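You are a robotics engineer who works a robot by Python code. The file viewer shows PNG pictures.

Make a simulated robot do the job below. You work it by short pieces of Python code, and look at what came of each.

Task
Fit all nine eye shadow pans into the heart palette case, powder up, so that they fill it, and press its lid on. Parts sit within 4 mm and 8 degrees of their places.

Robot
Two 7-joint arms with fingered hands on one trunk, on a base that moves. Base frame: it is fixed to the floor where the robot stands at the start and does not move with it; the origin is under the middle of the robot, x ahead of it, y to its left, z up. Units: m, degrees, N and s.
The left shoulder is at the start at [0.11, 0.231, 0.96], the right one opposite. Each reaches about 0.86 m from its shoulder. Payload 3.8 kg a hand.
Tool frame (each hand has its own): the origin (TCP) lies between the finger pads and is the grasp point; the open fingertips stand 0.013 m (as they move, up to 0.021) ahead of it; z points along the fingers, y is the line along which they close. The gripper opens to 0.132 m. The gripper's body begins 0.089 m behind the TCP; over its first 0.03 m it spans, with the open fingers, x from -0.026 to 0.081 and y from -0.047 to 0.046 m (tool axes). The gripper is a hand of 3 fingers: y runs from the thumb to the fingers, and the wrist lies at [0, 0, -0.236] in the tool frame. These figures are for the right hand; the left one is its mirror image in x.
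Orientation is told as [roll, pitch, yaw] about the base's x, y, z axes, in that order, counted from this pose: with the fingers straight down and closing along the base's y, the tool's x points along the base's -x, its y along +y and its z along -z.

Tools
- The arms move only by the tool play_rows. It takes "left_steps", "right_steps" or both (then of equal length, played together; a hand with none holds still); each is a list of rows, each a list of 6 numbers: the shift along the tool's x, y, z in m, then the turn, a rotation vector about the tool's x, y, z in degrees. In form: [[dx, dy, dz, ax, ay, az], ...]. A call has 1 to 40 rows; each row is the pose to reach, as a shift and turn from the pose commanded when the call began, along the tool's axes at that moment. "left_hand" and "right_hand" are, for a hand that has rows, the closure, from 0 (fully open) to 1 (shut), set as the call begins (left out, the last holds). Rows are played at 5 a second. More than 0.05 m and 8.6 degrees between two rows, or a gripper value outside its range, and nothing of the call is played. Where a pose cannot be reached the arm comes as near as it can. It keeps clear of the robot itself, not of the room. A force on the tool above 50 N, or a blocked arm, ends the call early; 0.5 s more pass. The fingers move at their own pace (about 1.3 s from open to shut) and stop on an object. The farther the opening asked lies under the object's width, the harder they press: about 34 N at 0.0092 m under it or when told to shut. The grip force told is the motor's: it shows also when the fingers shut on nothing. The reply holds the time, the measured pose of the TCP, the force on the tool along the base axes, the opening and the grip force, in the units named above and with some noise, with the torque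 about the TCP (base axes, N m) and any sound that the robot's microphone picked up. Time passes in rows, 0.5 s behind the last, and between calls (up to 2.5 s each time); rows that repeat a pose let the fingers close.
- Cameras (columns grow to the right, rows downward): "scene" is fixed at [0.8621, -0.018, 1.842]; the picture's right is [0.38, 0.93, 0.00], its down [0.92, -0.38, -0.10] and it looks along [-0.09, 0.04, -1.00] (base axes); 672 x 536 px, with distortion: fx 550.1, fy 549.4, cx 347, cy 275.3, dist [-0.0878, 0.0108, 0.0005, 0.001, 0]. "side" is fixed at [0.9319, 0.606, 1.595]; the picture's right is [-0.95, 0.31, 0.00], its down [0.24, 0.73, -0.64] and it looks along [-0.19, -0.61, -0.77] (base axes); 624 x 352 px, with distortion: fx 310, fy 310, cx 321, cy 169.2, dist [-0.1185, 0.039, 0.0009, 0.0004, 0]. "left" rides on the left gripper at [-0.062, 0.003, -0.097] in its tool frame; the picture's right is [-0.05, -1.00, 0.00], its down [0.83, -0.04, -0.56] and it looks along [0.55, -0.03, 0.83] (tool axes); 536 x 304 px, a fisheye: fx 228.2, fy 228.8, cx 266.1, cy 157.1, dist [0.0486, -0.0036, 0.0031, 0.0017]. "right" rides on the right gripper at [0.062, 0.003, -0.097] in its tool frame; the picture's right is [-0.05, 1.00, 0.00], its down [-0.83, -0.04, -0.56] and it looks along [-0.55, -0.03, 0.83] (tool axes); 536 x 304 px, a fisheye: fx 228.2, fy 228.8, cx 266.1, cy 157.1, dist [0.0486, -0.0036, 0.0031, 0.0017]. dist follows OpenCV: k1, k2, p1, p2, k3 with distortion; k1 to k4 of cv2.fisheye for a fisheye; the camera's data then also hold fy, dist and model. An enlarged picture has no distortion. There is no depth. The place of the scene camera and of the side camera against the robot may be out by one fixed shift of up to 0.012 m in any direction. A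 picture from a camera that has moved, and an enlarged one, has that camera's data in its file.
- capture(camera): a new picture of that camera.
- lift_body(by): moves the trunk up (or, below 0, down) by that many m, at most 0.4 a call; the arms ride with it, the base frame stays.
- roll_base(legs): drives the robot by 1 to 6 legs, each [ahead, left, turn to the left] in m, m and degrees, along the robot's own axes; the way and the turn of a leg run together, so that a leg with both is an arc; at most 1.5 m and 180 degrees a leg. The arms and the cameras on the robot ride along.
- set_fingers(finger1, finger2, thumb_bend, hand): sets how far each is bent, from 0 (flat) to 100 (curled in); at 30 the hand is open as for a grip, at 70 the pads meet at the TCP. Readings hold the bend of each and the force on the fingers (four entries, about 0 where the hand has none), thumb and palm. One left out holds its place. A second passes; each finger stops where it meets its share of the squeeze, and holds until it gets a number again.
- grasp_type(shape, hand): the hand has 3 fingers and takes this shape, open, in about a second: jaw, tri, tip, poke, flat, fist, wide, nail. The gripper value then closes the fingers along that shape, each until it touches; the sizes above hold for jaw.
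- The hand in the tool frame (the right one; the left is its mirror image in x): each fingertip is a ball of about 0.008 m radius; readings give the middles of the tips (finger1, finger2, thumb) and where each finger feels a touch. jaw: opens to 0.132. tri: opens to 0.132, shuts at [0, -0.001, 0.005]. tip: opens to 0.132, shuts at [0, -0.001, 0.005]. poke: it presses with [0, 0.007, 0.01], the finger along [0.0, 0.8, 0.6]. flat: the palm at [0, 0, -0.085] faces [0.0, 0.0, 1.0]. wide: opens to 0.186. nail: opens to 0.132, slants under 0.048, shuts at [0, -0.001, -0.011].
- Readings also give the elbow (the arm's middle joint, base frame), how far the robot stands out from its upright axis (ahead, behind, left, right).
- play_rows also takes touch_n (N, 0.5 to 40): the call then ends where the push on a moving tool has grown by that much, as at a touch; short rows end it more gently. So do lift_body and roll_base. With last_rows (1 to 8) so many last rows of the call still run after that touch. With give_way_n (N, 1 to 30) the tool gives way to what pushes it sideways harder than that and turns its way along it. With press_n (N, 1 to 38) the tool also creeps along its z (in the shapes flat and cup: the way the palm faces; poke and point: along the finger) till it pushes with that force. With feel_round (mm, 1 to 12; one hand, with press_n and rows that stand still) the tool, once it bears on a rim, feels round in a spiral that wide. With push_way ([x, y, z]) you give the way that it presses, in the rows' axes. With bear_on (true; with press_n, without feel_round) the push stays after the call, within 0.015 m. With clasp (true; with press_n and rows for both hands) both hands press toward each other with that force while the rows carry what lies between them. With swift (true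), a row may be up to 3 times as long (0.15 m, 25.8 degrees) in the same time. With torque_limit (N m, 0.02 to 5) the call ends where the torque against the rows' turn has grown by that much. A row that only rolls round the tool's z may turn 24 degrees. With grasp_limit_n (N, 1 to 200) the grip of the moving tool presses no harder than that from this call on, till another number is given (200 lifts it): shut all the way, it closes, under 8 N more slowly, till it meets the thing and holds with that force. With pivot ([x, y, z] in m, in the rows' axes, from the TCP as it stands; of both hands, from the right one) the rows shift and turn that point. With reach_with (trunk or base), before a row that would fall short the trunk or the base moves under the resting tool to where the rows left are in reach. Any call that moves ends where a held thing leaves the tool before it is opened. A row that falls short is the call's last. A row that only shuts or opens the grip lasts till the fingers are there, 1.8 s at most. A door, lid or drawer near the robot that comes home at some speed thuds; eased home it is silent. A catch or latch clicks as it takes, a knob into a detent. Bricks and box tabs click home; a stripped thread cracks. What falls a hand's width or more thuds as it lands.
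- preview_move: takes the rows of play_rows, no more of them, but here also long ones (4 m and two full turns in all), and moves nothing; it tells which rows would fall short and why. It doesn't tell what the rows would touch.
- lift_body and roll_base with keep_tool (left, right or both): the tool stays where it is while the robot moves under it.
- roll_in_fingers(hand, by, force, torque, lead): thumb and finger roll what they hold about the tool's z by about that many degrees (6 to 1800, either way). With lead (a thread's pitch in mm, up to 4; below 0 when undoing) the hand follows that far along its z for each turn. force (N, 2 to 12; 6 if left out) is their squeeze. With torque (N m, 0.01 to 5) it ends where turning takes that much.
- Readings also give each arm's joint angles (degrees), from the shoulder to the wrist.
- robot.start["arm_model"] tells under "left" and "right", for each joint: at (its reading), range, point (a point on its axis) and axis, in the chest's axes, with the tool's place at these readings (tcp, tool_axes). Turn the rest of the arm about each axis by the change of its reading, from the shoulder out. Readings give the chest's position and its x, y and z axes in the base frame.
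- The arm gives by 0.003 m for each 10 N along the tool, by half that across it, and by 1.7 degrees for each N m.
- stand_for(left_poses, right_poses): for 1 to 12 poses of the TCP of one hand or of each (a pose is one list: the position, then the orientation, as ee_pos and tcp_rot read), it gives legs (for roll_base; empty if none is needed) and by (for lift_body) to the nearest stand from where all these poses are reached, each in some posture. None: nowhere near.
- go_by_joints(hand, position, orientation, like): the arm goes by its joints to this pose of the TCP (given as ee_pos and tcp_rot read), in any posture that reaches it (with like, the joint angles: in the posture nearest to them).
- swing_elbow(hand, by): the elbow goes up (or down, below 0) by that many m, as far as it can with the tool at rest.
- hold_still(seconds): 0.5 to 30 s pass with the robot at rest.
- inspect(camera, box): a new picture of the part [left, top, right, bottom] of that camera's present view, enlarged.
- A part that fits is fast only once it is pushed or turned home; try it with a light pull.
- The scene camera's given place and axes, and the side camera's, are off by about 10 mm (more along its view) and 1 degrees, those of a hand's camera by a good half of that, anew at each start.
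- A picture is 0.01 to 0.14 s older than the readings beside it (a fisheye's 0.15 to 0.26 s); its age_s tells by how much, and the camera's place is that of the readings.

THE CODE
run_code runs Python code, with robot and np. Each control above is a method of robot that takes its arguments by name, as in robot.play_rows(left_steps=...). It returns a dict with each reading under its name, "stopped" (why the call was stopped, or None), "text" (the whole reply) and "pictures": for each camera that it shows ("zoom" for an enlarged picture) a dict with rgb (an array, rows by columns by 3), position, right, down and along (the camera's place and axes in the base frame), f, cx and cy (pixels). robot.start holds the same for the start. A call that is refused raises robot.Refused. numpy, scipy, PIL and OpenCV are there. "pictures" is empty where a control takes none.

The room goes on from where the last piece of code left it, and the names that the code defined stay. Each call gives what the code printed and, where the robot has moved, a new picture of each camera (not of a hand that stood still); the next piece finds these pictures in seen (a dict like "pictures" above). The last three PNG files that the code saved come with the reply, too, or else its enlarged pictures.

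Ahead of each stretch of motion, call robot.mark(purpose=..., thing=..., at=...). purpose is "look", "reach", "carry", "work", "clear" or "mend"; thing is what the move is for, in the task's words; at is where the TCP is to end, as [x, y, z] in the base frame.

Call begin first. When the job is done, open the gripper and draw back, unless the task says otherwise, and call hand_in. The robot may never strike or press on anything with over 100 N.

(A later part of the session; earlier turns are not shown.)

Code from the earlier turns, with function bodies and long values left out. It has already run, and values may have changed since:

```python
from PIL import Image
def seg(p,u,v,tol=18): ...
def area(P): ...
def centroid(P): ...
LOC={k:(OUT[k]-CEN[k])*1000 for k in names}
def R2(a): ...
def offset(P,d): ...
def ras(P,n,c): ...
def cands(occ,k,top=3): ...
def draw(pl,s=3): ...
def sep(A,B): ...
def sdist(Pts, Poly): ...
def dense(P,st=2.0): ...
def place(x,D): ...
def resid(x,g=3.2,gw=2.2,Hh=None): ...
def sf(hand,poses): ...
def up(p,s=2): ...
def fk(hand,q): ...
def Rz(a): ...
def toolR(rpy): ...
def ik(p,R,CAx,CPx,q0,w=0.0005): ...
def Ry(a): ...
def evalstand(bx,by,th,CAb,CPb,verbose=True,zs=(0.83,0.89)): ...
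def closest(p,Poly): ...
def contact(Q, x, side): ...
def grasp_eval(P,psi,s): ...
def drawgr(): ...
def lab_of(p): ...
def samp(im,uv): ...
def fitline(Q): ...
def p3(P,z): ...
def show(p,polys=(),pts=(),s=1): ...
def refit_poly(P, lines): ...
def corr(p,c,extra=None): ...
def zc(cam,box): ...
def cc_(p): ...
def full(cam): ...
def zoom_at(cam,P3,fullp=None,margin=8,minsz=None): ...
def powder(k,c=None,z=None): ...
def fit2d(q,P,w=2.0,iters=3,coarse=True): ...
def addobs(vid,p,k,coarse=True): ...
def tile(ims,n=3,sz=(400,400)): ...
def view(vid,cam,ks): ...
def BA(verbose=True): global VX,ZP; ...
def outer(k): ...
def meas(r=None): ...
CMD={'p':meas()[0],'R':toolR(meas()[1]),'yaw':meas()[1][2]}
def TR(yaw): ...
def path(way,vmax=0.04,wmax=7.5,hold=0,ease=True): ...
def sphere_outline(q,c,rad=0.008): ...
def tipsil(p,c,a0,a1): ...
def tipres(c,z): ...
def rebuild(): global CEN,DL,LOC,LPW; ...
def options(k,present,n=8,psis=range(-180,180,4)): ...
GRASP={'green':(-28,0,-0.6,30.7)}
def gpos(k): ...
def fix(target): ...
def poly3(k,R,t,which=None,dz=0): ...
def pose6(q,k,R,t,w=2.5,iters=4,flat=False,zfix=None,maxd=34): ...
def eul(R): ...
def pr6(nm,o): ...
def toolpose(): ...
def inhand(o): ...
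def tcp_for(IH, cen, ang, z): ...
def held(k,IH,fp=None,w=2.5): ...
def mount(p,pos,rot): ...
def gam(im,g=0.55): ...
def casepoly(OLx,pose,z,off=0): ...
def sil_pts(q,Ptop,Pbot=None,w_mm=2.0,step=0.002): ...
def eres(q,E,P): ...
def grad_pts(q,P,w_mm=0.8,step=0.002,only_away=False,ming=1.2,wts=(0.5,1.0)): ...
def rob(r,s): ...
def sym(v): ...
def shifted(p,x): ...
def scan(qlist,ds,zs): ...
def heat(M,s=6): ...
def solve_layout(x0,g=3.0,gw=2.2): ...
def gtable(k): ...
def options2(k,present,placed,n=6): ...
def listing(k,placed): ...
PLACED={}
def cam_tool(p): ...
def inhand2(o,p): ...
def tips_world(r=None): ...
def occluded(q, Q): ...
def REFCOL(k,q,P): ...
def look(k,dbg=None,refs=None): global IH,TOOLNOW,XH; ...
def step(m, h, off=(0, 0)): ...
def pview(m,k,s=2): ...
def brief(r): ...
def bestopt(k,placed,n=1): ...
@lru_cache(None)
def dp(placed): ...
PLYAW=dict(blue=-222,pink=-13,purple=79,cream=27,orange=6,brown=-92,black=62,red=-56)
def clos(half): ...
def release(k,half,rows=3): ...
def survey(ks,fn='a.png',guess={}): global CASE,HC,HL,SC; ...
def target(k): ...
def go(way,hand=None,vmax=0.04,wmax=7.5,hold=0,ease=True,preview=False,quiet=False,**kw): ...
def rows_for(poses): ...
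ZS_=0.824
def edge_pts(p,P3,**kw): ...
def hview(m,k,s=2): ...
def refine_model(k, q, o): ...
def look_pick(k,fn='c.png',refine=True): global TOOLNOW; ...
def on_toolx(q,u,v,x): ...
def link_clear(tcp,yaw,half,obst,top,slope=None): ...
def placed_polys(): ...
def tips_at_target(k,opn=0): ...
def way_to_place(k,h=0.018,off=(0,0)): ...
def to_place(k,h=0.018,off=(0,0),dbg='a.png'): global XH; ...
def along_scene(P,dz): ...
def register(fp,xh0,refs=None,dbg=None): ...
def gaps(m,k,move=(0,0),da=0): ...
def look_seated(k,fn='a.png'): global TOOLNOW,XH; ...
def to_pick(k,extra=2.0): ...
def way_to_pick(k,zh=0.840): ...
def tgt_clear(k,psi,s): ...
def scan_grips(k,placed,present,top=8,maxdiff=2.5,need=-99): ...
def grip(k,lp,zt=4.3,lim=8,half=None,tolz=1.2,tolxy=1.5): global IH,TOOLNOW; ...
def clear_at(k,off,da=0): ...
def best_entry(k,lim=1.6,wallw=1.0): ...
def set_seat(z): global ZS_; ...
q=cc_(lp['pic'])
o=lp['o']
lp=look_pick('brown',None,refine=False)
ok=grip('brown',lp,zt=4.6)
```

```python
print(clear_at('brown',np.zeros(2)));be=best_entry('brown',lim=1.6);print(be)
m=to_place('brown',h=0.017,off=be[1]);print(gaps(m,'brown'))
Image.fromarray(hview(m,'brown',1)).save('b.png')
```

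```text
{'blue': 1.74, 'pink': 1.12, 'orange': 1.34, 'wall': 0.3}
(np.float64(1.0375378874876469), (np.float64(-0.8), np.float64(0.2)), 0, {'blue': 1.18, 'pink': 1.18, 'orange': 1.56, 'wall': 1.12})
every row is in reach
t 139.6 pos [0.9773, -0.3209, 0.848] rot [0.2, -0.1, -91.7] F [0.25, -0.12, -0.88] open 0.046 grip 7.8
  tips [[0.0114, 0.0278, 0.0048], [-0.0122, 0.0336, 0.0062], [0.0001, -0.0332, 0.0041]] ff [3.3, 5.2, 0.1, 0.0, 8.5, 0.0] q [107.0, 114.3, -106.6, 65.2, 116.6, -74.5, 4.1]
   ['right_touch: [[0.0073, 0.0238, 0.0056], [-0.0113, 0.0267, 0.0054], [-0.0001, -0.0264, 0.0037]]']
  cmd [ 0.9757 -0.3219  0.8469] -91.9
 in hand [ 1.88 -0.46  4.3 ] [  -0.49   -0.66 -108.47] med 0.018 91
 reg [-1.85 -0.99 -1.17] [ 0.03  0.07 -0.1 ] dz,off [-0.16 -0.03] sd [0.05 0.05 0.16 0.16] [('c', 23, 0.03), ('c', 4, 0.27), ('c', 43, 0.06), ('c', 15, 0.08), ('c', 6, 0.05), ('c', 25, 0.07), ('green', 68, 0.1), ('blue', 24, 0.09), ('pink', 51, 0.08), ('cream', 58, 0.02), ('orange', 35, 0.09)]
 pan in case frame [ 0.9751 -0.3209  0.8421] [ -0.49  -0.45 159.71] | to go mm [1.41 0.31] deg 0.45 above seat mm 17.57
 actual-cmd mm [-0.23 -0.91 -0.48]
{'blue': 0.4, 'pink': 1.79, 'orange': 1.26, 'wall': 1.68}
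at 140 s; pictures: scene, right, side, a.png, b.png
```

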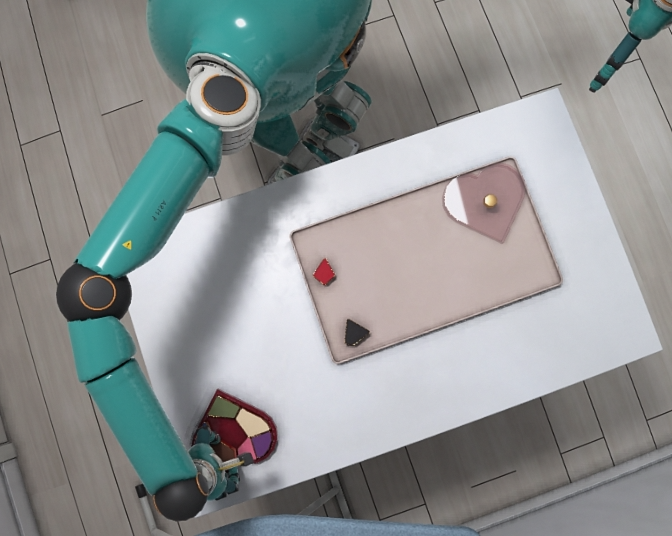

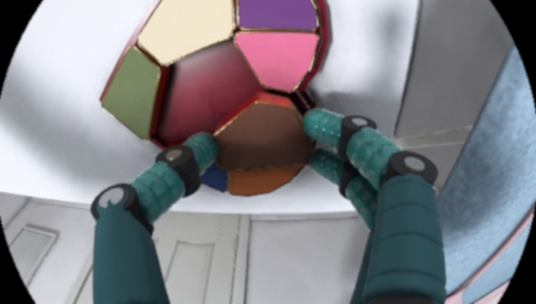

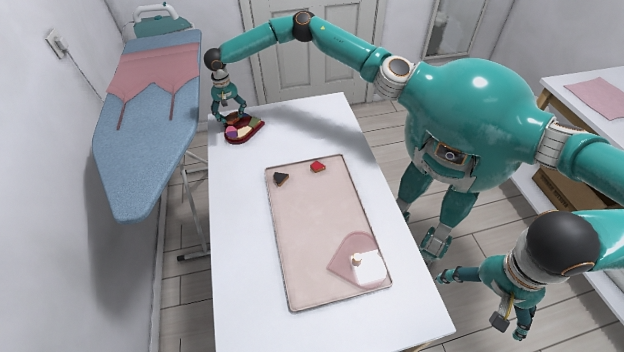

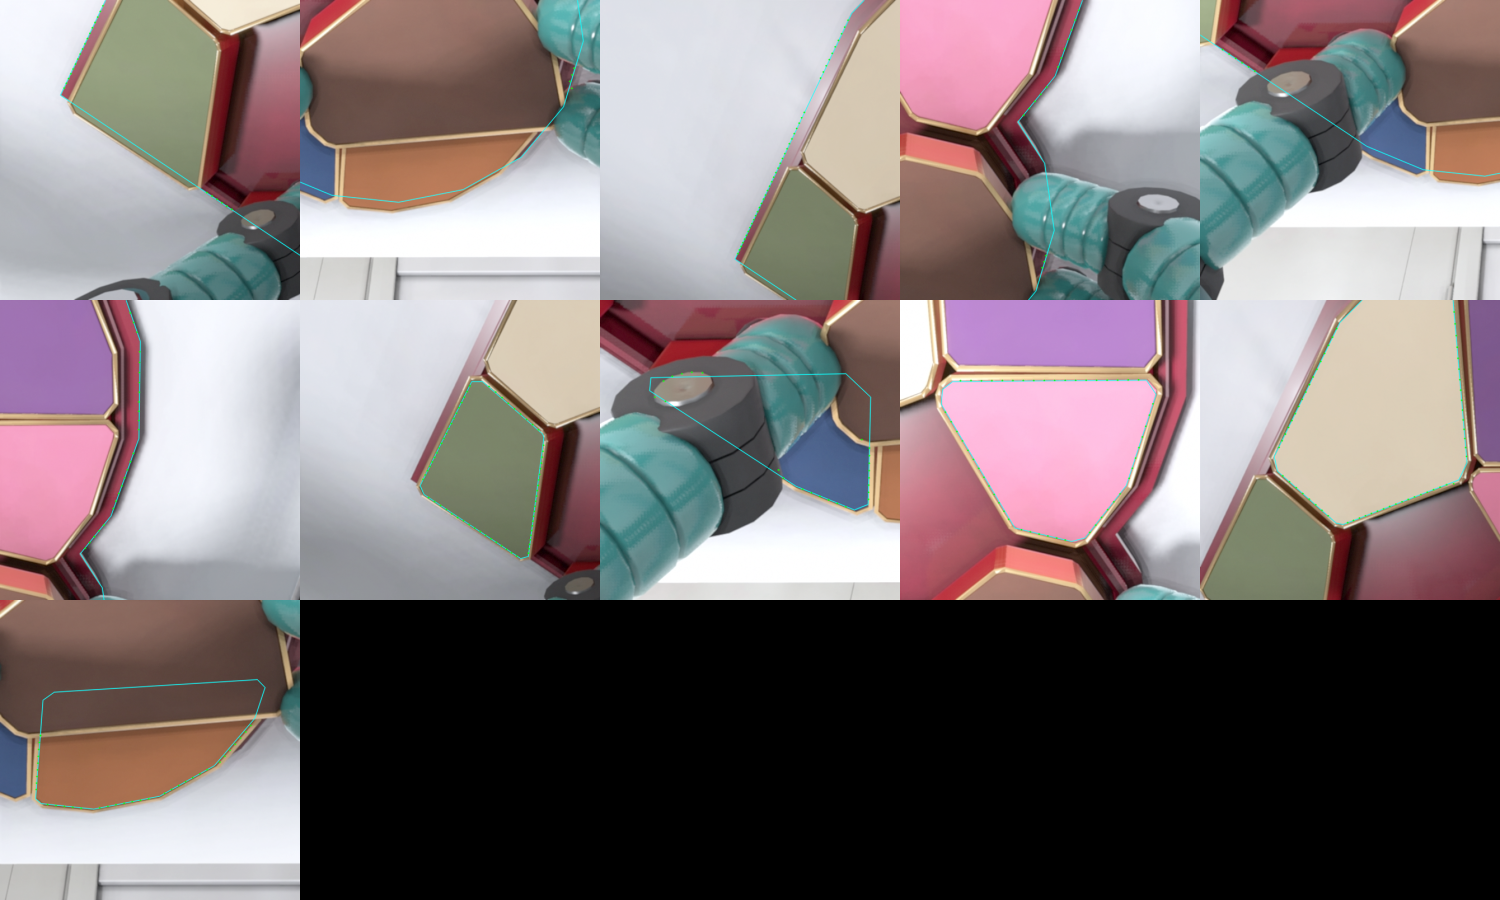

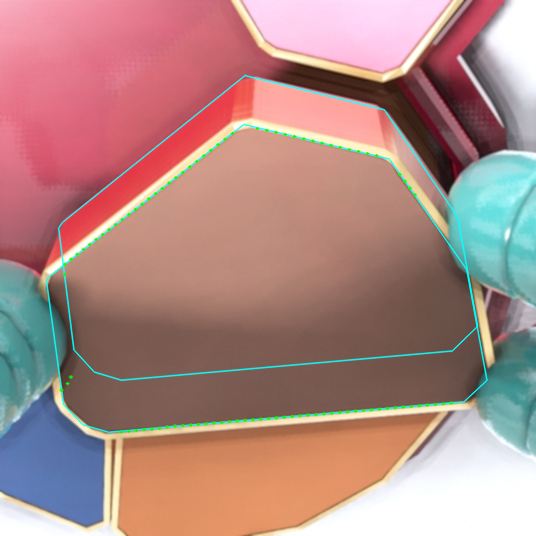

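```python
go([step(m,14.3,(-0.65,0.1))],vmax=0.002,hold=3)
m=look('brown');g=gaps(m,'brown');print(g)
if min(g.values())>0.6:
    go([(CMD['p']+[0,0,0.0025-m['h']],CMD['yaw'])],vmax=0.004,hold=3)
    m=look('brown');print(gaps(m,'brown'))
Image.fromarray(pview(m,'brown',1)).save('a.png')
```

```text
t 141.1 pos [0.9789, -0.3196, 0.8449] rot [0.2, -0.1, -91.7] F [-0.12, -0.04, -0.34] open 0.046 grip 7.8
  tips [[0.0114, 0.0278, 0.0048], [-0.0122, 0.0336, 0.0062], [0.0001, -0.0332, 0.0041]] ff [3.0, 5.2, 0.1, 0.0, 8.2, 0.0] q [106.7, 114.0, -106.9, 65.3, 117.0, -73.8, 4.1]
   ['right_touch: [[0.0084, 0.0228, 0.0054], [-0.0111, 0.0268, 0.0044], [0.0, -0.026, 0.0038]]']
  cmd [ 0.9764 -0.3215  0.8436] -91.4
 in hand [ 1.92 -0.4   4.27] [  -0.48   -0.61 -108.42] med 0.019 91
 reg [-1.39 -1.29 -0.42] [ 0.01 -0.02 -0.22] dz,off [-0.21 -0.02] sd [0.05 0.05 0.16 0.15] [('c', 21, 0.02), ('c', 3, 0.21), ('c', 48, 0.05), ('c', 16, 0.07), ('c', 4, 0.04), ('c', 26, 0.05), ('green', 68, 0.09), ('blue', 28, 0.08), ('pink', 51, 0.07), ('cream', 59, 0.03), ('orange', 40, 0.09)]
 pan in case frame [ 0.9757 -0.3199  0.8383] [ -0.48  -0.43 159.8 ] | to go mm [ 0.8  -0.71] deg 0.36 above seat mm 13.78
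{'blue': 1.47, 'pink': 0.64, 'orange': 2.24, 'wall': 1.08}
t 142.8 pos [0.9783, -0.3212, 0.8334] rot [0.2, -0.2, -91.1] F [-0.84, 0.13, -0.03] open 0.0461 grip 8.3
  tips [[0.0114, 0.0278, 0.0048], [-0.0122, 0.0336, 0.0062], [0.0001, -0.0332, 0.0041]] ff [2.8, 5.2, 0.0, 0.0, 8.2, 0.0] q [105.4, 113.2, -108.2, 64.8, 118.7, -71.8, 2.8]
   ['right_touch: [[0.0081, 0.0231, 0.0049], [-0.0106, 0.0268, 0.0054], [0.0003, -0.0254, 0.004]]']
  cmd [ 0.9764 -0.3215  0.8323] -91.4
 in hand [ 2.12 -0.42  3.85] [  -1.09   -0.34 -108.19] med 0.023 92
 reg [-2.25 -1.78 -1.59] [ 0.07  0.05 -0.28] dz,off [-0.15 -0.04] sd [0.05 0.06 0.14 0.15] [('c', 26, 0.02), ('c', 4, 0.14), ('c', 48, 0.03), ('c', 6, 0.05), ('c', 12, 0.04), ('c', 22, 0.07), ('green', 68, 0.13), ('blue', 19, 0.04), ('pink', 51, 0.06), ('orange', 62, 0.18)]
 pan in case frame [ 0.9765 -0.3213  0.8276] [-1.0600e+00 -1.1000e-01  1.6045e+02] | to go mm [-0.1   0.58] deg -0.29 above seat mm 3.08
{'blue': 1.54, 'pink': 1.63, 'orange': 0.7, 'wall': 0.05}
at 143 s; pictures: scene, right, side, a.png
```

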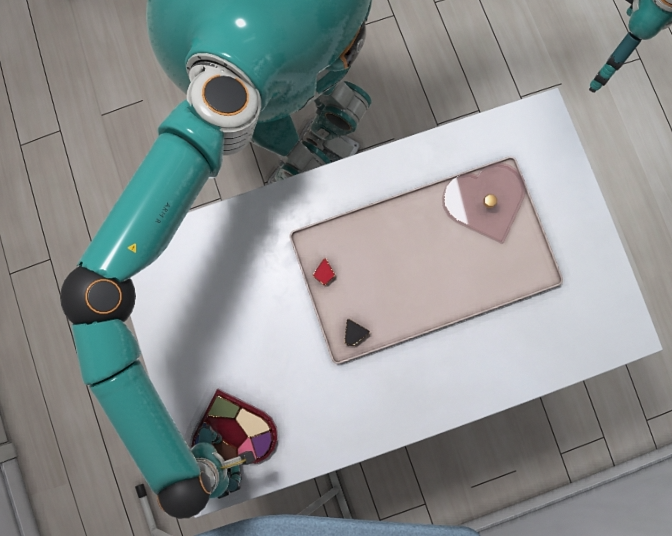

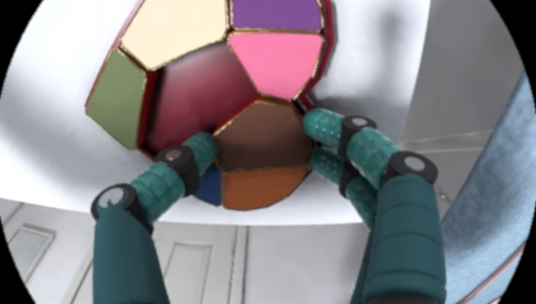

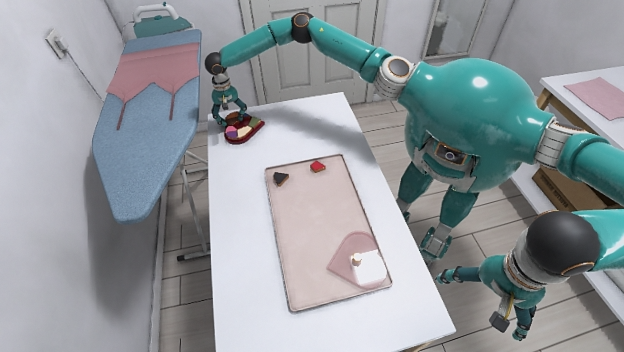

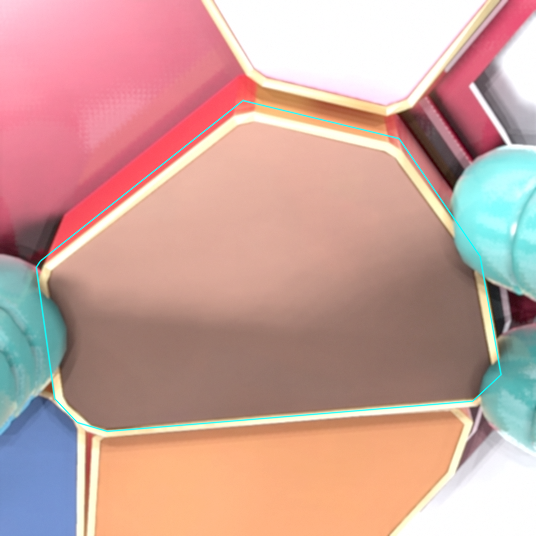

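```python
go([(CMD['p']+[-0.0001,0,-0.0017],CMD['yaw'])],vmax=0.003,hold=1)
release('brown',39.5)
o=look_seated('brown','a.png')
PLACED['brown']=(eul(o['R'])[2],*o['t'][:2])
def tgt_clear2(k,psi,s):
    g=grasp_eval(LOC[k],psi,s)
    if g is None:return None
    y=g[2];cen,ang=target(k);out=[]
    Q=LOC[k]@R2(psi);cs=[contact(Q,s-12,1),contact(Q,s+12,1),contact(Q,s,-1)]
    for d in(-1.5,2.5):
        W=np.array([[s-12,y[0]+d],[s+12,y[1]+d],[s,y[2]-d]])@R2(psi+ang).T+cen*1000
        out.append(np.min([-sdist(W,P)-8 for P in placed_polys().values()],0).round(1).tolist())
    return round(g[0]),[round(np.degrees(np.arctan2(c[2][0],abs(c[2][1])))) for c in cs],np.round(y,1).tolist(),out
for psi in(-88,-84,-80,-76,-72):
    for s in(-7,-5,-3,-1,1):print(psi,s,tgt_clear2('black',psi,s))
```

```text
t 143.7 pos [0.9783, -0.3214, 0.832] rot [0.3, -0.2, -91.1] F [-0.1, -0.3, 0.6] open 0.0461 grip 7.5
  tips [[0.0114, 0.0278, 0.0048], [-0.0122, 0.0336, 0.0062], [0.0001, -0.0332, 0.0041]] ff [2.9, 5.2, 0.0, 0.0, 8.2, 0.0] q [105.2, 113.1, -108.4, 64.8, 119.0, -71.4, 2.7]
   ['right_touch: [[0.0082, 0.0225, 0.0051], [-0.011, 0.0262, 0.0051], [-0.0004, -0.0259, 0.0039]]']
  cmd [ 0.9763 -0.3215  0.8306] -91.4
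 reg [-0.87 -1.83 -0.67] [-0.02 -0.01 -0.18] dz,off [-0.23 -0.07] sd [0.05 0.07 0.15 0.16] [('c', 4, 0.09), ('c', 16, 0.05), ('c', 26, 0.06), ('c', 26, 0.09), ('c', 4, 0.09), ('c', 25, 0.02), ('green', 68, 0.11), ('blue', 27, 0.04), ('pink', 51, 0.08), ('orange', 62, 0.13)]
brown seated? off mm [ 0.02 -1.01 -0.46] angles [-0.43 -0.05 -0.07] med 0.017 127 {'blue': 1.26, 'pink': 1.98, 'orange': 0.45, 'wall': 0.08}
-88 -7 (39, [13, 13, 39], [22.2, 27.7, -34.9], [[3.7, -0.7, -5.8], [2.7, -1.2, -1.9]])
-88 -5 (21, [13, 13, 22], [22.6, 28.1, -36.1], [[5.5, -2.8, -4.1], [4.5, -3.2, -0.3]])
-88 -3 (11, [13, 11, 7], [23.1, 28.6, -36.6], [[7.3, -4.8, -2.5], [6.3, -5.3, 0.9]])
-88 -1 (5, [13, -3, 3], [23.5, 28.7, -36.7], [[9.2, -6.8, -0.9], [8.1, -7.3, 2.0]])
-88 1 (5, [13, -18, 3], [24.0, 28.3, -36.8], [[11.0, -8.8, 0.9], [10.0, -9.2, 3.4]])
-84 -7 (22, [9, 9, 22], [23.2, 26.9, -35.8], [[2.4, 1.1, -3.7], [1.1, 0.9, 0.1]])
-84 -5 (9, [9, 9, 8], [23.5, 27.3, -36.4], [[4.2, -0.9, -2.1], [2.9, -1.1, 1.3]])
-84 -3 (9, [9, 9, 7], [23.8, 27.6, -36.6], [[6.0, -2.9, -0.5], [4.7, -3.1, 2.5]])
-84 -1 (9, [9, 7, 7], [24.1, 27.9, -36.9], [[7.7, -4.9, 1.3], [6.5, -5.1, 3.9]])
-84 1 (1, [9, -8, -3], [24.4, 27.9, -37.0], [[9.5, -6.9, 2.1], [8.3, -7.1, 5.4]])
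-80 -7 (10, [5, 5, 11], [24.3, 26.4, -36.1], [[1.0, 2.8, -1.8], [-0.6, 3.0, 1.6]])
-80 -5 (10, [5, 5, 11], [24.5, 26.5, -36.4], [[2.8, 0.9, -0.1], [1.2, 1.0, 3.0]])
-80 -3 (10, [5, 5, 11], [24.7, 26.7, -36.8], [[4.5, -1.1, 1.7], [3.0, -1.0, 4.5]])
-80 -1 (5, [5, 5, -3], [24.8, 26.9, -37.0], [[6.3, -3.1, 1.8], [4.8, -3.0, 5.0]])
-80 1 (19, [5, 2, -17], [25.0, 27.0, -36.6], [[8.1, -5.1, 0.2], [6.6, -5.0, 3.7]])
-76 -7 (15, [1, 1, 15], [25.6, 25.9, -36.1], [[-0.5, 4.6, 0.3], [-2.3, 4.9, 3.4]])
-76 -5 (11, [1, 1, 11], [25.6, 26.0, -36.7], [[1.3, 2.6, 2.2], [-0.5, 3.0, 5.0]])
-76 -3 (2, [1, 1, -3], [25.6, 26.0, -36.8], [[3.1, 0.6, 1.4], [1.3, 1.0, 4.6]])
-76 -1 (19, [1, 1, -18], [25.7, 26.0, -36.5], [[4.9, -1.4, -0.2], [3.1, -1.0, 3.3]])
-76 1 (36, [1, 1, -34], [25.7, 26.1, -35.5], [[6.6, -3.4, -2.1], [4.8, -3.0, 1.6]])
-72 -7 (11, [-3, -3, 11], [26.9, 25.6, -36.4], [[-2.0, 6.2, 2.6], [-4.0, 6.9, 5.2]])
-72 -5 (3, [-3, -3, -3], [26.8, 25.5, -36.5], [[-0.2, 4.3, 1.1], [-2.3, 4.9, 4.1]])
-72 -3 (18, [-3, -3, -18], [26.7, 25.4, -36.1], [[1.6, 2.3, -0.6], [-0.5, 2.9, 2.8]])
-72 -1 (36, [-3, -3, -34], [26.6, 25.3, -35.2], [[3.3, 0.3, -2.5], [1.3, 0.9, 1.2]])
-72 1 (46, [-3, -3, -43], [26.5, 25.2, -33.5], [[5.1, -1.7, -4.9], [3.1, -1.1, -0.9]])
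at 145 s; pictures: scene, right, side, a.png
```

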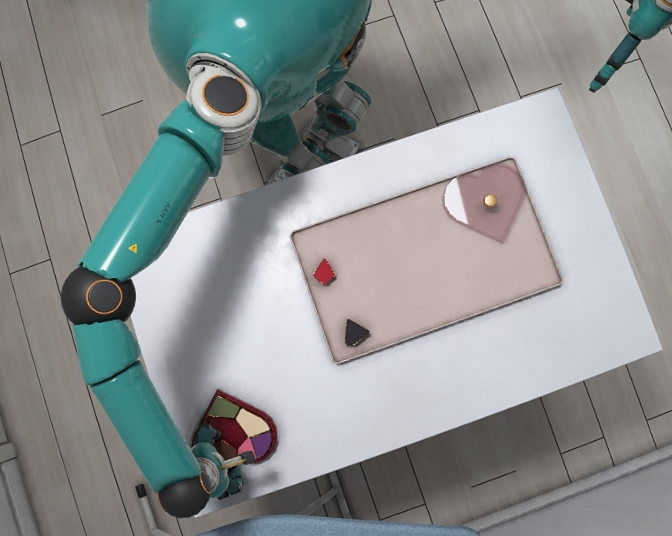

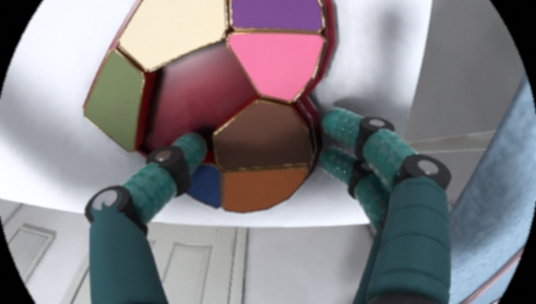

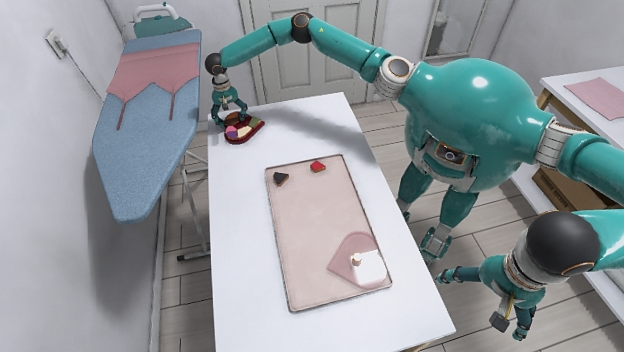

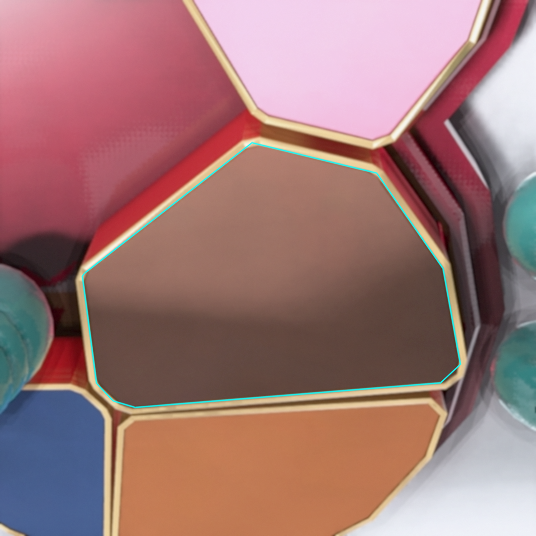

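```python
g=grasp_eval(LOC['black'],-77,-4.2);print(g,tgt_clear2('black',-77,-4.2))
y=g[2];mid=((y[0]+y[1])/2+y[2])/2;GRASP['black']=(-77,-4.2,mid,y[1]-mid+4);PLYAW['black']=-51;print(GRASP['black'])
to_pick('black',1.0)
survey(['green','blue','pink','purple','cream','orange','brown'])
lp=look_pick('black')
```

```text
(np.float64(7.781814749053588), np.float64(9.213910933218216), [np.float64(25.32815663813266), np.float64(26.116209932169063), np.float64(-36.783983911140574)]) (8, [2, 2, 9], [25.3, 26.1, -36.8], [[2.4, 1.3, 2.3], [0.7, 1.7, 5.1]])
(-77, -4.2, np.float64(-5.530900312994856), np.float64(35.647110245163915))
every row is in reach
t 148.6 pos [0.8589, -0.0063, 0.8404] rot [0.1, -0.2, -76.9] F [-0.01, 0.24, -0.18] open 0.0555 grip 0.1
  tips [[0.0121, 0.0355, 0.0047], [-0.0118, 0.0363, 0.0048], [0.0001, -0.0371, 0.0033]] ff [0.2, 0.1, 0.0, 0.0, 0.0, 0.0] q [110.7, 104.1, -91.3, 116.1, 99.1, -74.8, 55.7]
  cmd [ 0.8582 -0.0075  0.84  ] -77.0
case [ 0.9511 -0.2987 -4.0974] moved mm [0.   0.01] -0.0 445
  green off mm [-0.76 -0.  ] deg 0.5 med 0.07 133 wall 0.06
  blue off mm [-0.53  0.35] deg 0.14 med 0.02 104 wall 0.26
  pink off mm [-0.02 -0.01] deg -0.14 med 0.03 97 wall 0.43
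  purple off mm [ 0.43 -0.85] deg -0.83 med 0.02 107 wall 0.64
  cream off mm [0.55 0.02] deg 0.18 med 0.04 141 wall 0.21
  orange off mm [-1.03 -0.45] deg -1.2 med 0.09 122 wall 0.28
  brown off mm [-0.12 -0.85] deg 0.34 med 0.09 127 wall 0.2
  gaps [('orange', 'brown', 0.4), ('orange', 'blue', 0.5), ('purple', 'cream', 1.4), ('purple', 'pink', 0.2), ('brown', 'pink', 2.1), ('brown', 'blue', 1.2), ('cream', 'pink', 1.4), ('cream', 'green', 2.6)]
 model change mm [0.   0.   0.18 0.19 0.   0.01 0.14]
black seen at [ 0.89  0.65 -0.94] -0.15 med 0.043 129 | tool vs cmd [ 1.64  2.12 -1.32] | to go [ -0.73  -1.45 -21.61] -0.21
at 149 s; pictures: scene, right, side, a.png, c.png
```

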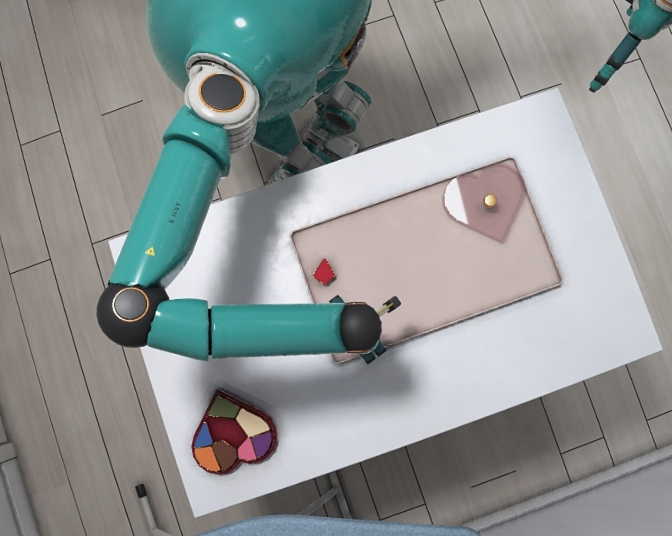

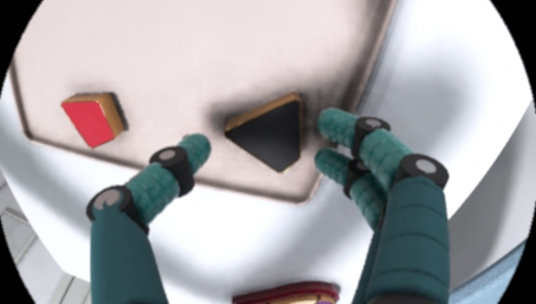

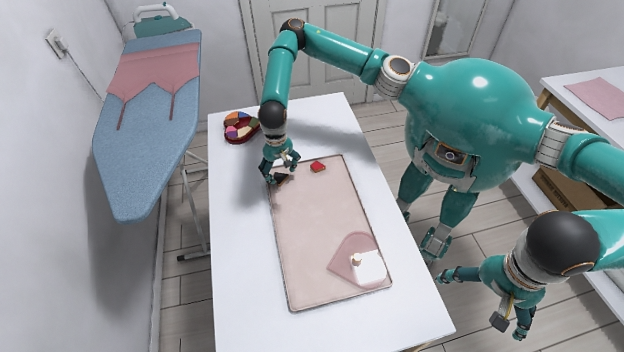

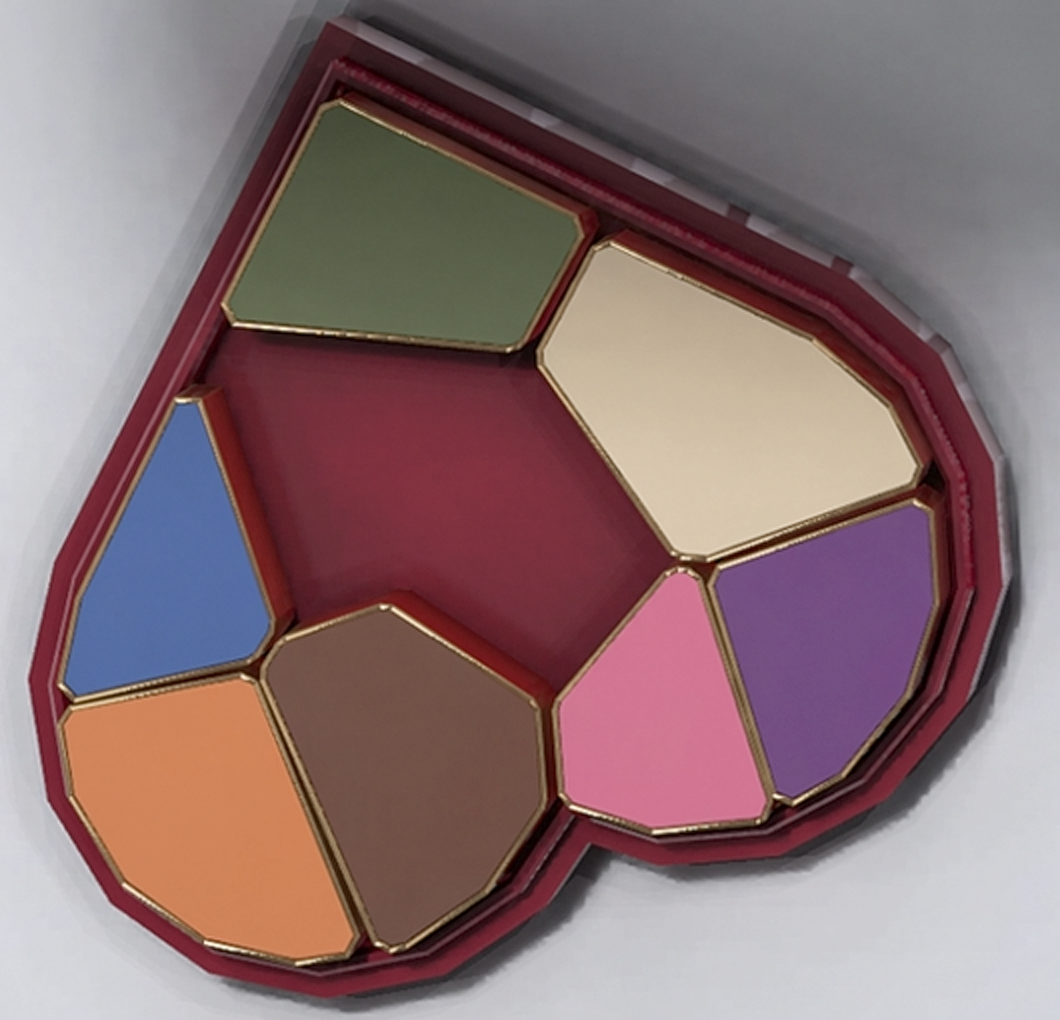

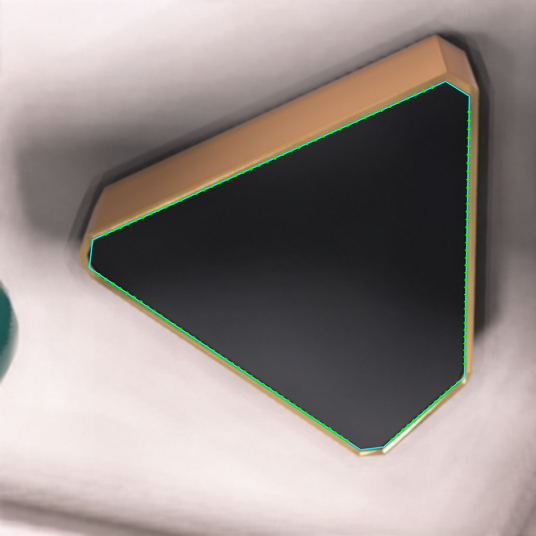

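```python
LOC['black']=offset(LPW['black'],0.9)
ok=grip('black',lp,zt=4.6,tolxy=1.1);print(ok)
```

```text
F [-0.4, 0.1, -0.1] ff [0.1, 0.1, 0.1, 0.0, 0.1, 0.0] None
black seen at [ 1.29 -0.7  -0.24] -0.06 med 0.008 128 | tool vs cmd [1.2  0.21 0.38] | to go [ 0.83  0.55 -5.6 ] -0.2
t 151.6 pos [0.859, -0.0078, 0.8242] rot [0.1, -0.1, -76.9] F [-0.07, -0.01, 0.28] open 0.0417 grip 8.3
  tips [[0.0116, 0.0299, 0.006], [-0.0118, 0.0301, 0.0054], [0.0006, -0.0289, 0.0038]] ff [3.5, 3.6, 0.0, 0.0, 6.8, 0.0] q [108.8, 103.6, -92.1, 116.4, 97.7, -72.2, 56.0]
   ['right_touch: [[0.0119, 0.0222, 0.0057], [-0.0115, 0.0239, 0.0064], [-0.0001, -0.0237, 0.0061]]']
  cmd [ 0.8575 -0.0089  0.823 ] -77.2
 in hand [-3.96  5.69  5.19] [-5.000e-02  9.000e-02  7.615e+01] med 0.01 97
 at target (np.float64(-50.21029251427639), {'green': array([ 6.6, 28.3,  2. ]), 'blue': array([38.2, 21.2,  2.3]), 'pink': array([25.7, 20. , 80.2]), 'purple': array([32.6, 35.6, 91.1]), 'cream': array([ 2.6, 23.4, 53.5]), 'orange': array([49.1, 27.9, 48.2]), 'brown': array([24.8,  1.5, 44.6])}, array([-37.4, -42.7,   5.4]))
True
at 152 s; pictures: scene, right, side, c.png
```

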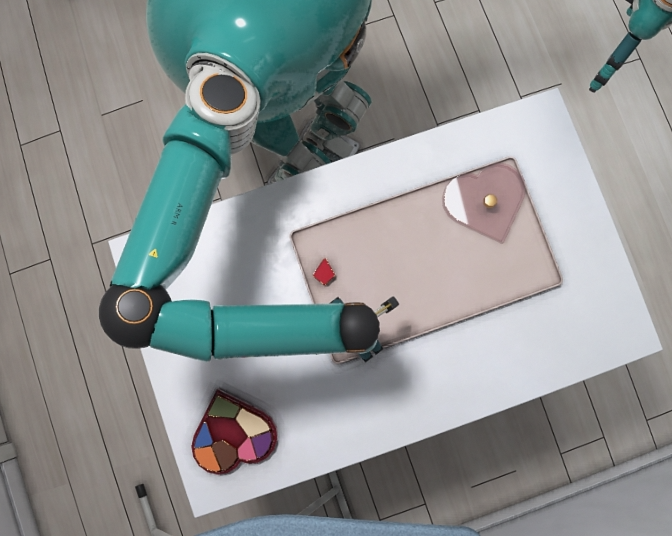

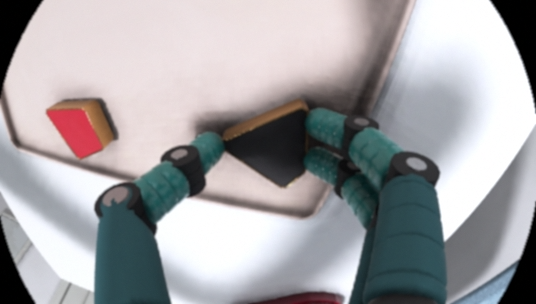

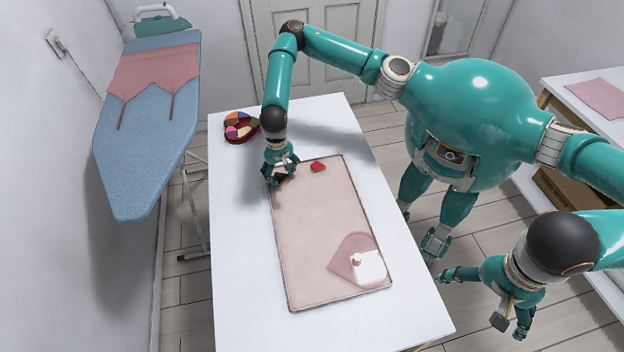

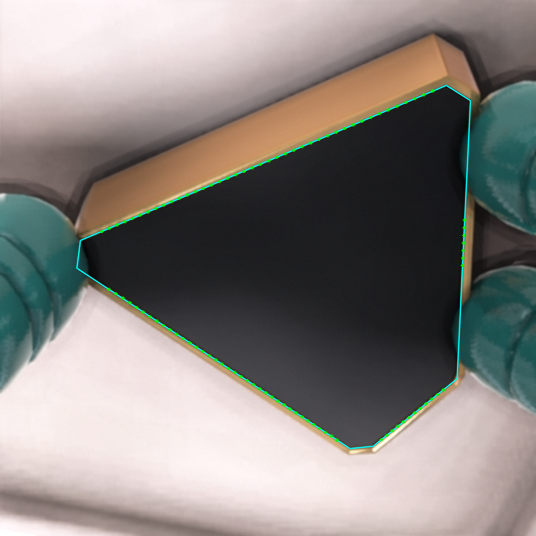

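```python
print(clear_at('black',np.zeros(2)));be=best_entry('black',lim=1.6);print(be)
m=to_place('black',h=0.016,off=be[1]);print(gaps(m,'black'))
Image.fromarray(hview(m,'black',1)).save('b.png')
```

```text
{'green': 1.91, 'blue': 1.03, 'brown': 1.24, 'wall': 0.24}
(np.float64(1.0150000000000001), (np.float64(-0.0), np.float64(1.6)), 0.5, {'green': 1.2, 'blue': 2.48, 'brown': 1.31, 'wall': 1.25})
every row is in reach
t 154.9 pos [0.9207, -0.3125, 0.8471] rot [0.2, 0.1, -50.0] F [0.12, -0.03, -0.35] open 0.0416 grip 8.0
  tips [[0.0123, 0.0289, 0.0051], [-0.0123, 0.0299, 0.0057], [0.0006, -0.0297, 0.0042]] ff [3.2, 3.7, 0.0, 0.0, 6.8, 0.0] q [109.7, 125.6, -105.5, 83.7, 110.2, -73.8, -29.3]
   ['right_touch: [[0.0111, 0.0234, 0.0059], [-0.0119, 0.0228, 0.0064], [-0.0005, -0.0228, 0.0059]]']
  cmd [ 0.9192 -0.3117  0.8472] -50.2
 in hand [-4.07  5.37  5.44] [-0.94 -0.35 76.06] med 0.014 96
 reg [-0.85 -1.83 -1.49] [ 0.04 -0.04 -0.12] dz,off [-0.04  0.01] sd [0.05 0.05 0.18 0.2 ] [('c', 22, 0.02), ('c', 26, 0.02), ('c', 29, 0.02), ('c', 6, 0.03), ('c', 14, 0.02), ('green', 68, 0.11), ('blue', 33, 0.09), ('purple', 49, 0.05), ('cream', 71, 0.06), ('orange', 62, 0.08), ('brown', 34, 0.1)]
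 pan in case frame [ 0.9261 -0.3127  0.8391] [-0.77 -0.43 25.99] | to go mm [-0.11 -0.74] deg -0.05 above seat mm 14.59
 actual-cmd mm [ 0.15 -1.29 -2.65]
{'green': 1.72, 'blue': 1.74, 'brown': 1.15, 'wall': 0.81}
at 155 s; pictures: scene, right, side, a.png, b.png
```

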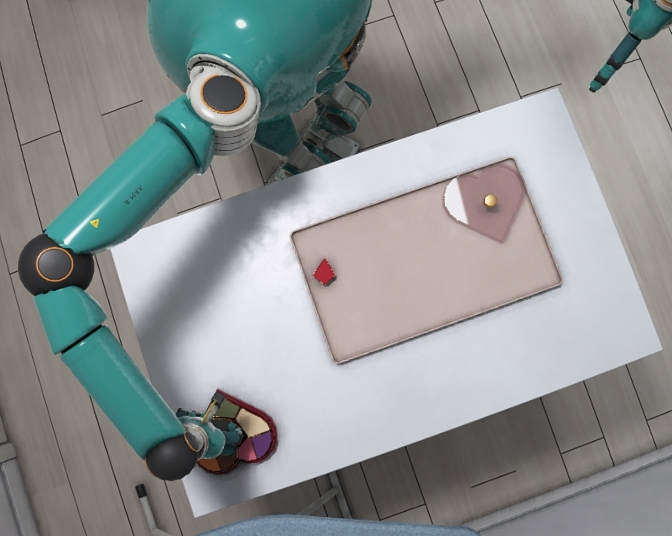

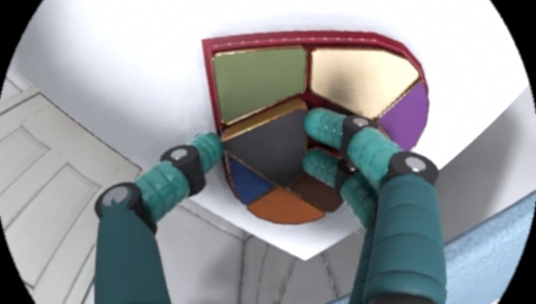

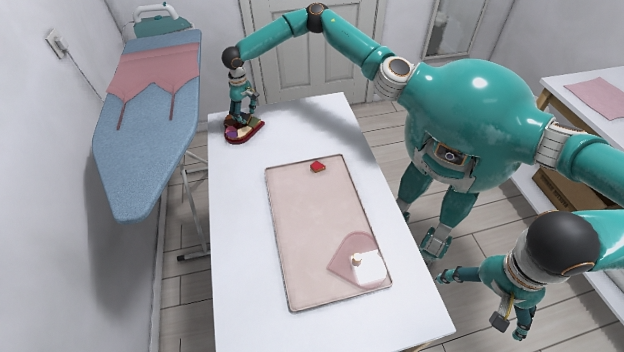

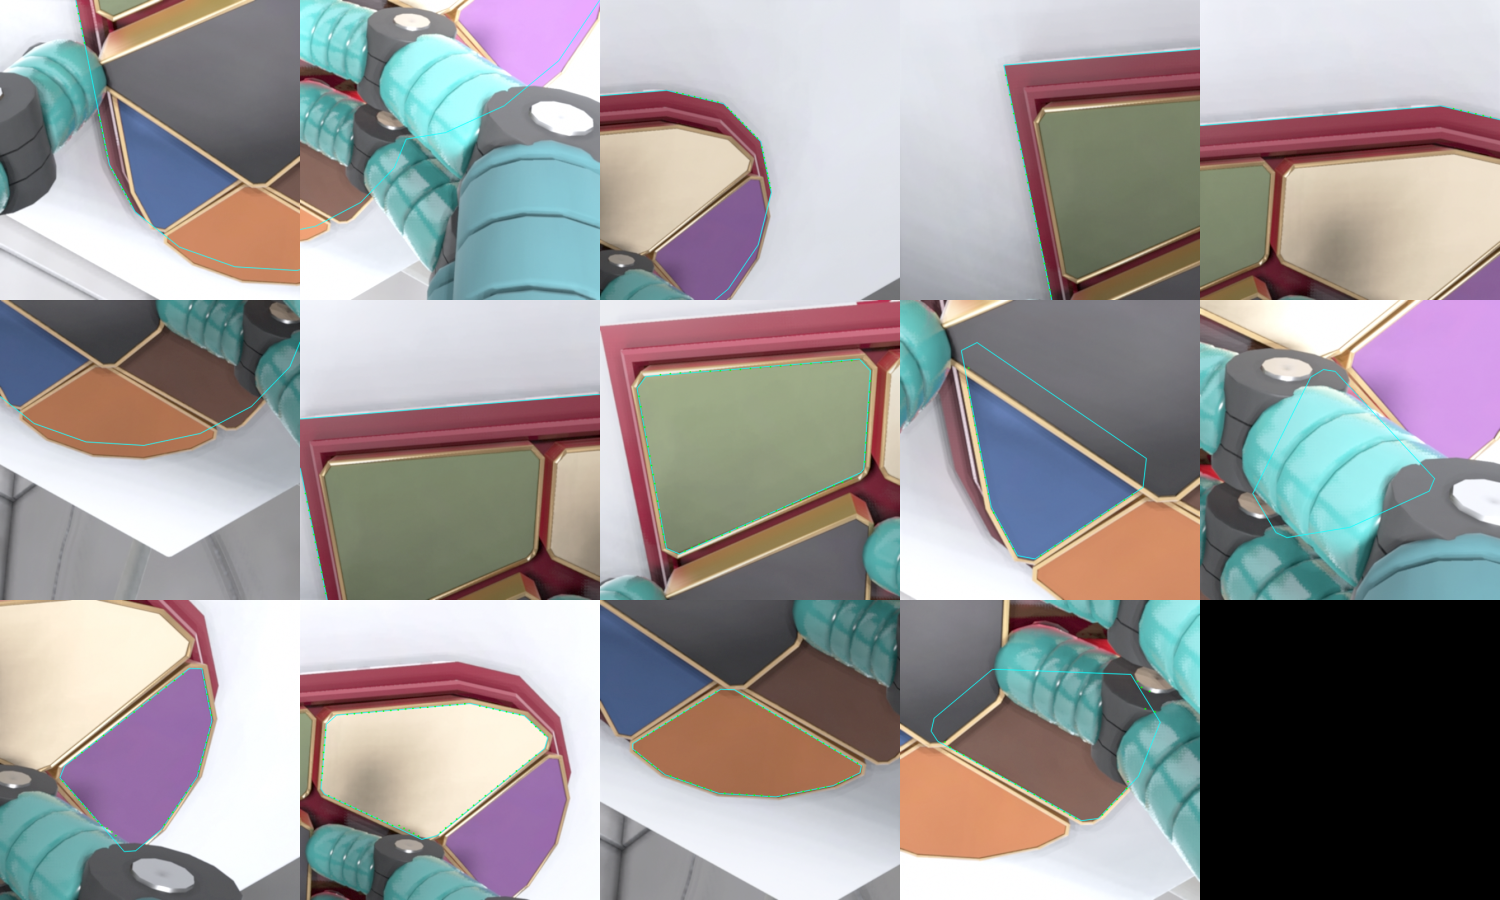

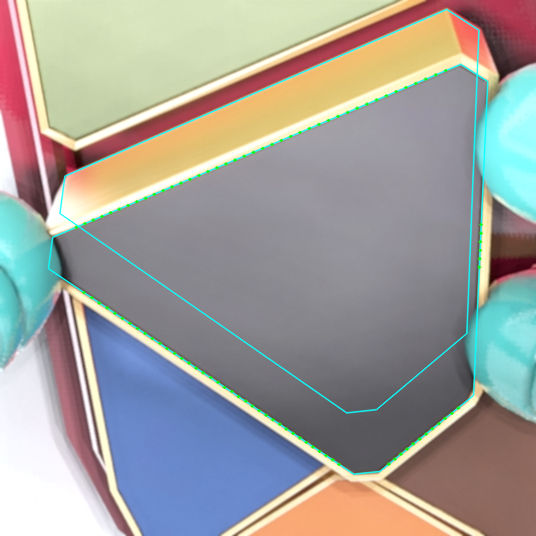

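```python
go([(CMD['p']+[-0.0002,0.0,0.003-m['h']],CMD['yaw'])],vmax=0.004,hold=3)
m=look('black');print(gaps(m,'black'))
Image.fromarray(pview(m,'black',1)).save('a.png')
```

```text
t 156.6 pos [0.9213, -0.3125, 0.8365] rot [0.2, 0.1, -50.0] F [0.05, -0.21, -0.25] open 0.0415 grip 8.3
  tips [[0.0123, 0.0289, 0.0051], [-0.0123, 0.0299, 0.0057], [0.0006, -0.0297, 0.0042]] ff [3.4, 3.4, 0.0, 0.1, 6.5, 0.0] q [109.2, 125.1, -106.9, 83.8, 110.7, -71.9, -29.4]
   ['right_touch: [[0.0107, 0.0234, 0.0055], [-0.0113, 0.0234, 0.0053], [0.0004, -0.0234, 0.0061]]']
  cmd [ 0.919  -0.3117  0.8356] -50.2
 in hand [-4.1   5.41  5.6 ] [-0.71 -0.2  76.11] med 0.014 96
 reg [-1.06 -1.24 -1.81] [ 0.03 -0.02 -0.13] dz,off [-0.05  0.01] sd [0.05 0.05 0.18 0.2 ] [('c', 21, 0.02), ('c', 23, 0.01), ('c', 26, 0.02), ('c', 8, 0.03), ('green', 68, 0.1), ('blue', 52, 0.08), ('pink', 14, 0.57), ('purple', 45, 0.04), ('cream', 65, 0.08), ('orange', 62, 0.11), ('brown', 33, 0.09)]
 pan in case frame [ 0.9264 -0.3122  0.8292] [-0.61 -0.31 26.03] | to go mm [-0.38 -1.22] deg -0.09 above seat mm 4.72
{'green': 1.74, 'blue': 2.23, 'brown': 0.93, 'wall': 1.32}
at 157 s; pictures: scene, right, side, a.png
```

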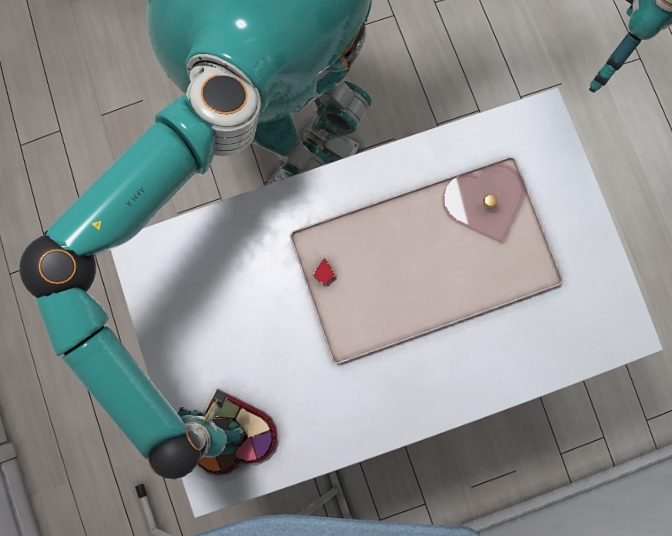

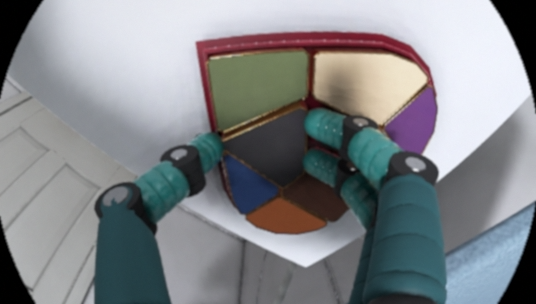

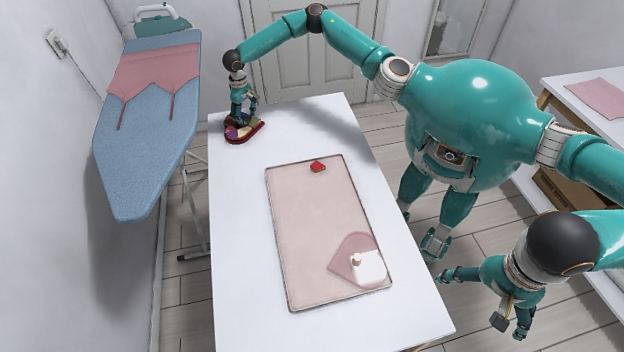

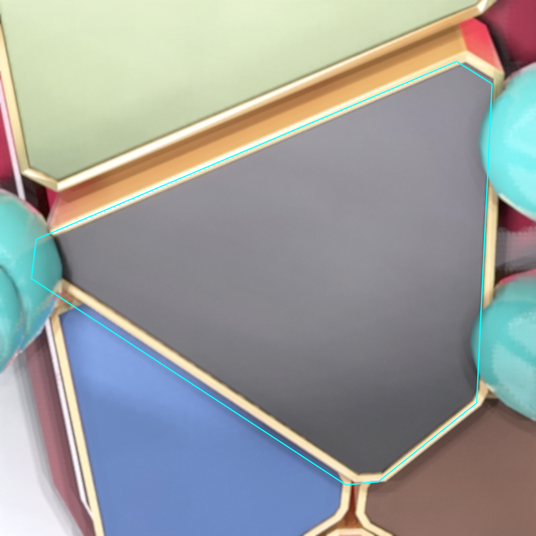

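```python
go([step(m,2.8,(0.2,0.6)),step(m,1.5,(-0.15,0.0))],vmax=0.002,hold=3)
m=look('black');print(gaps(m,'black'))
Image.fromarray(pview(m,'black',1)).save('a.png')
```

```text
t 158.1 pos [0.9194, -0.3122, 0.8329] rot [0.2, 0.1, -50.0] F [0.36, 0.81, 0.01] open 0.0417 grip 7.8
  tips [[0.0123, 0.0289, 0.0051], [-0.0123, 0.0299, 0.0057], [0.0002, -0.0291, 0.0048]] ff [3.9, 3.6, 0.0, 0.0, 6.3, 0.0] q [109.0, 125.1, -107.4, 83.7, 111.0, -71.1, -29.7]
   ['right_touch: [[0.0105, 0.0225, 0.006], [-0.012, 0.0242, 0.0051], [-0.0007, -0.0224, 0.0063]]']
  cmd [ 0.9185 -0.3129  0.8324] -50.3
 in hand [-4.02  5.62  5.56] [-3.600e-01 -4.000e-02  7.603e+01] med 0.01 96
 reg [-1.   -1.56 -0.93] [ 0.05 -0.07 -0.1 ] dz,off [-0.06  0.02] sd [0.05 0.05 0.17 0.2 ] [('c', 22, 0.03), ('c', 23, 0.01), ('c', 25, 0.02), ('c', 7, 0.04), ('green', 68, 0.12), ('blue', 53, 0.08), ('pink', 22, 0.88), ('purple', 45, 0.05), ('cream', 64, 0.08), ('orange', 62, 0.11), ('brown', 44, 0.1)]
 pan in case frame [ 0.9257 -0.3136  0.8258] [-0.23 -0.16 25.92] | to go mm [0.39 0.11] deg 0.02 above seat mm 1.25
{'green': 1.63, 'blue': 0.9, 'brown': 1.6, 'wall': -0.12}
at 158 s; pictures: scene, right, side, a.png
```

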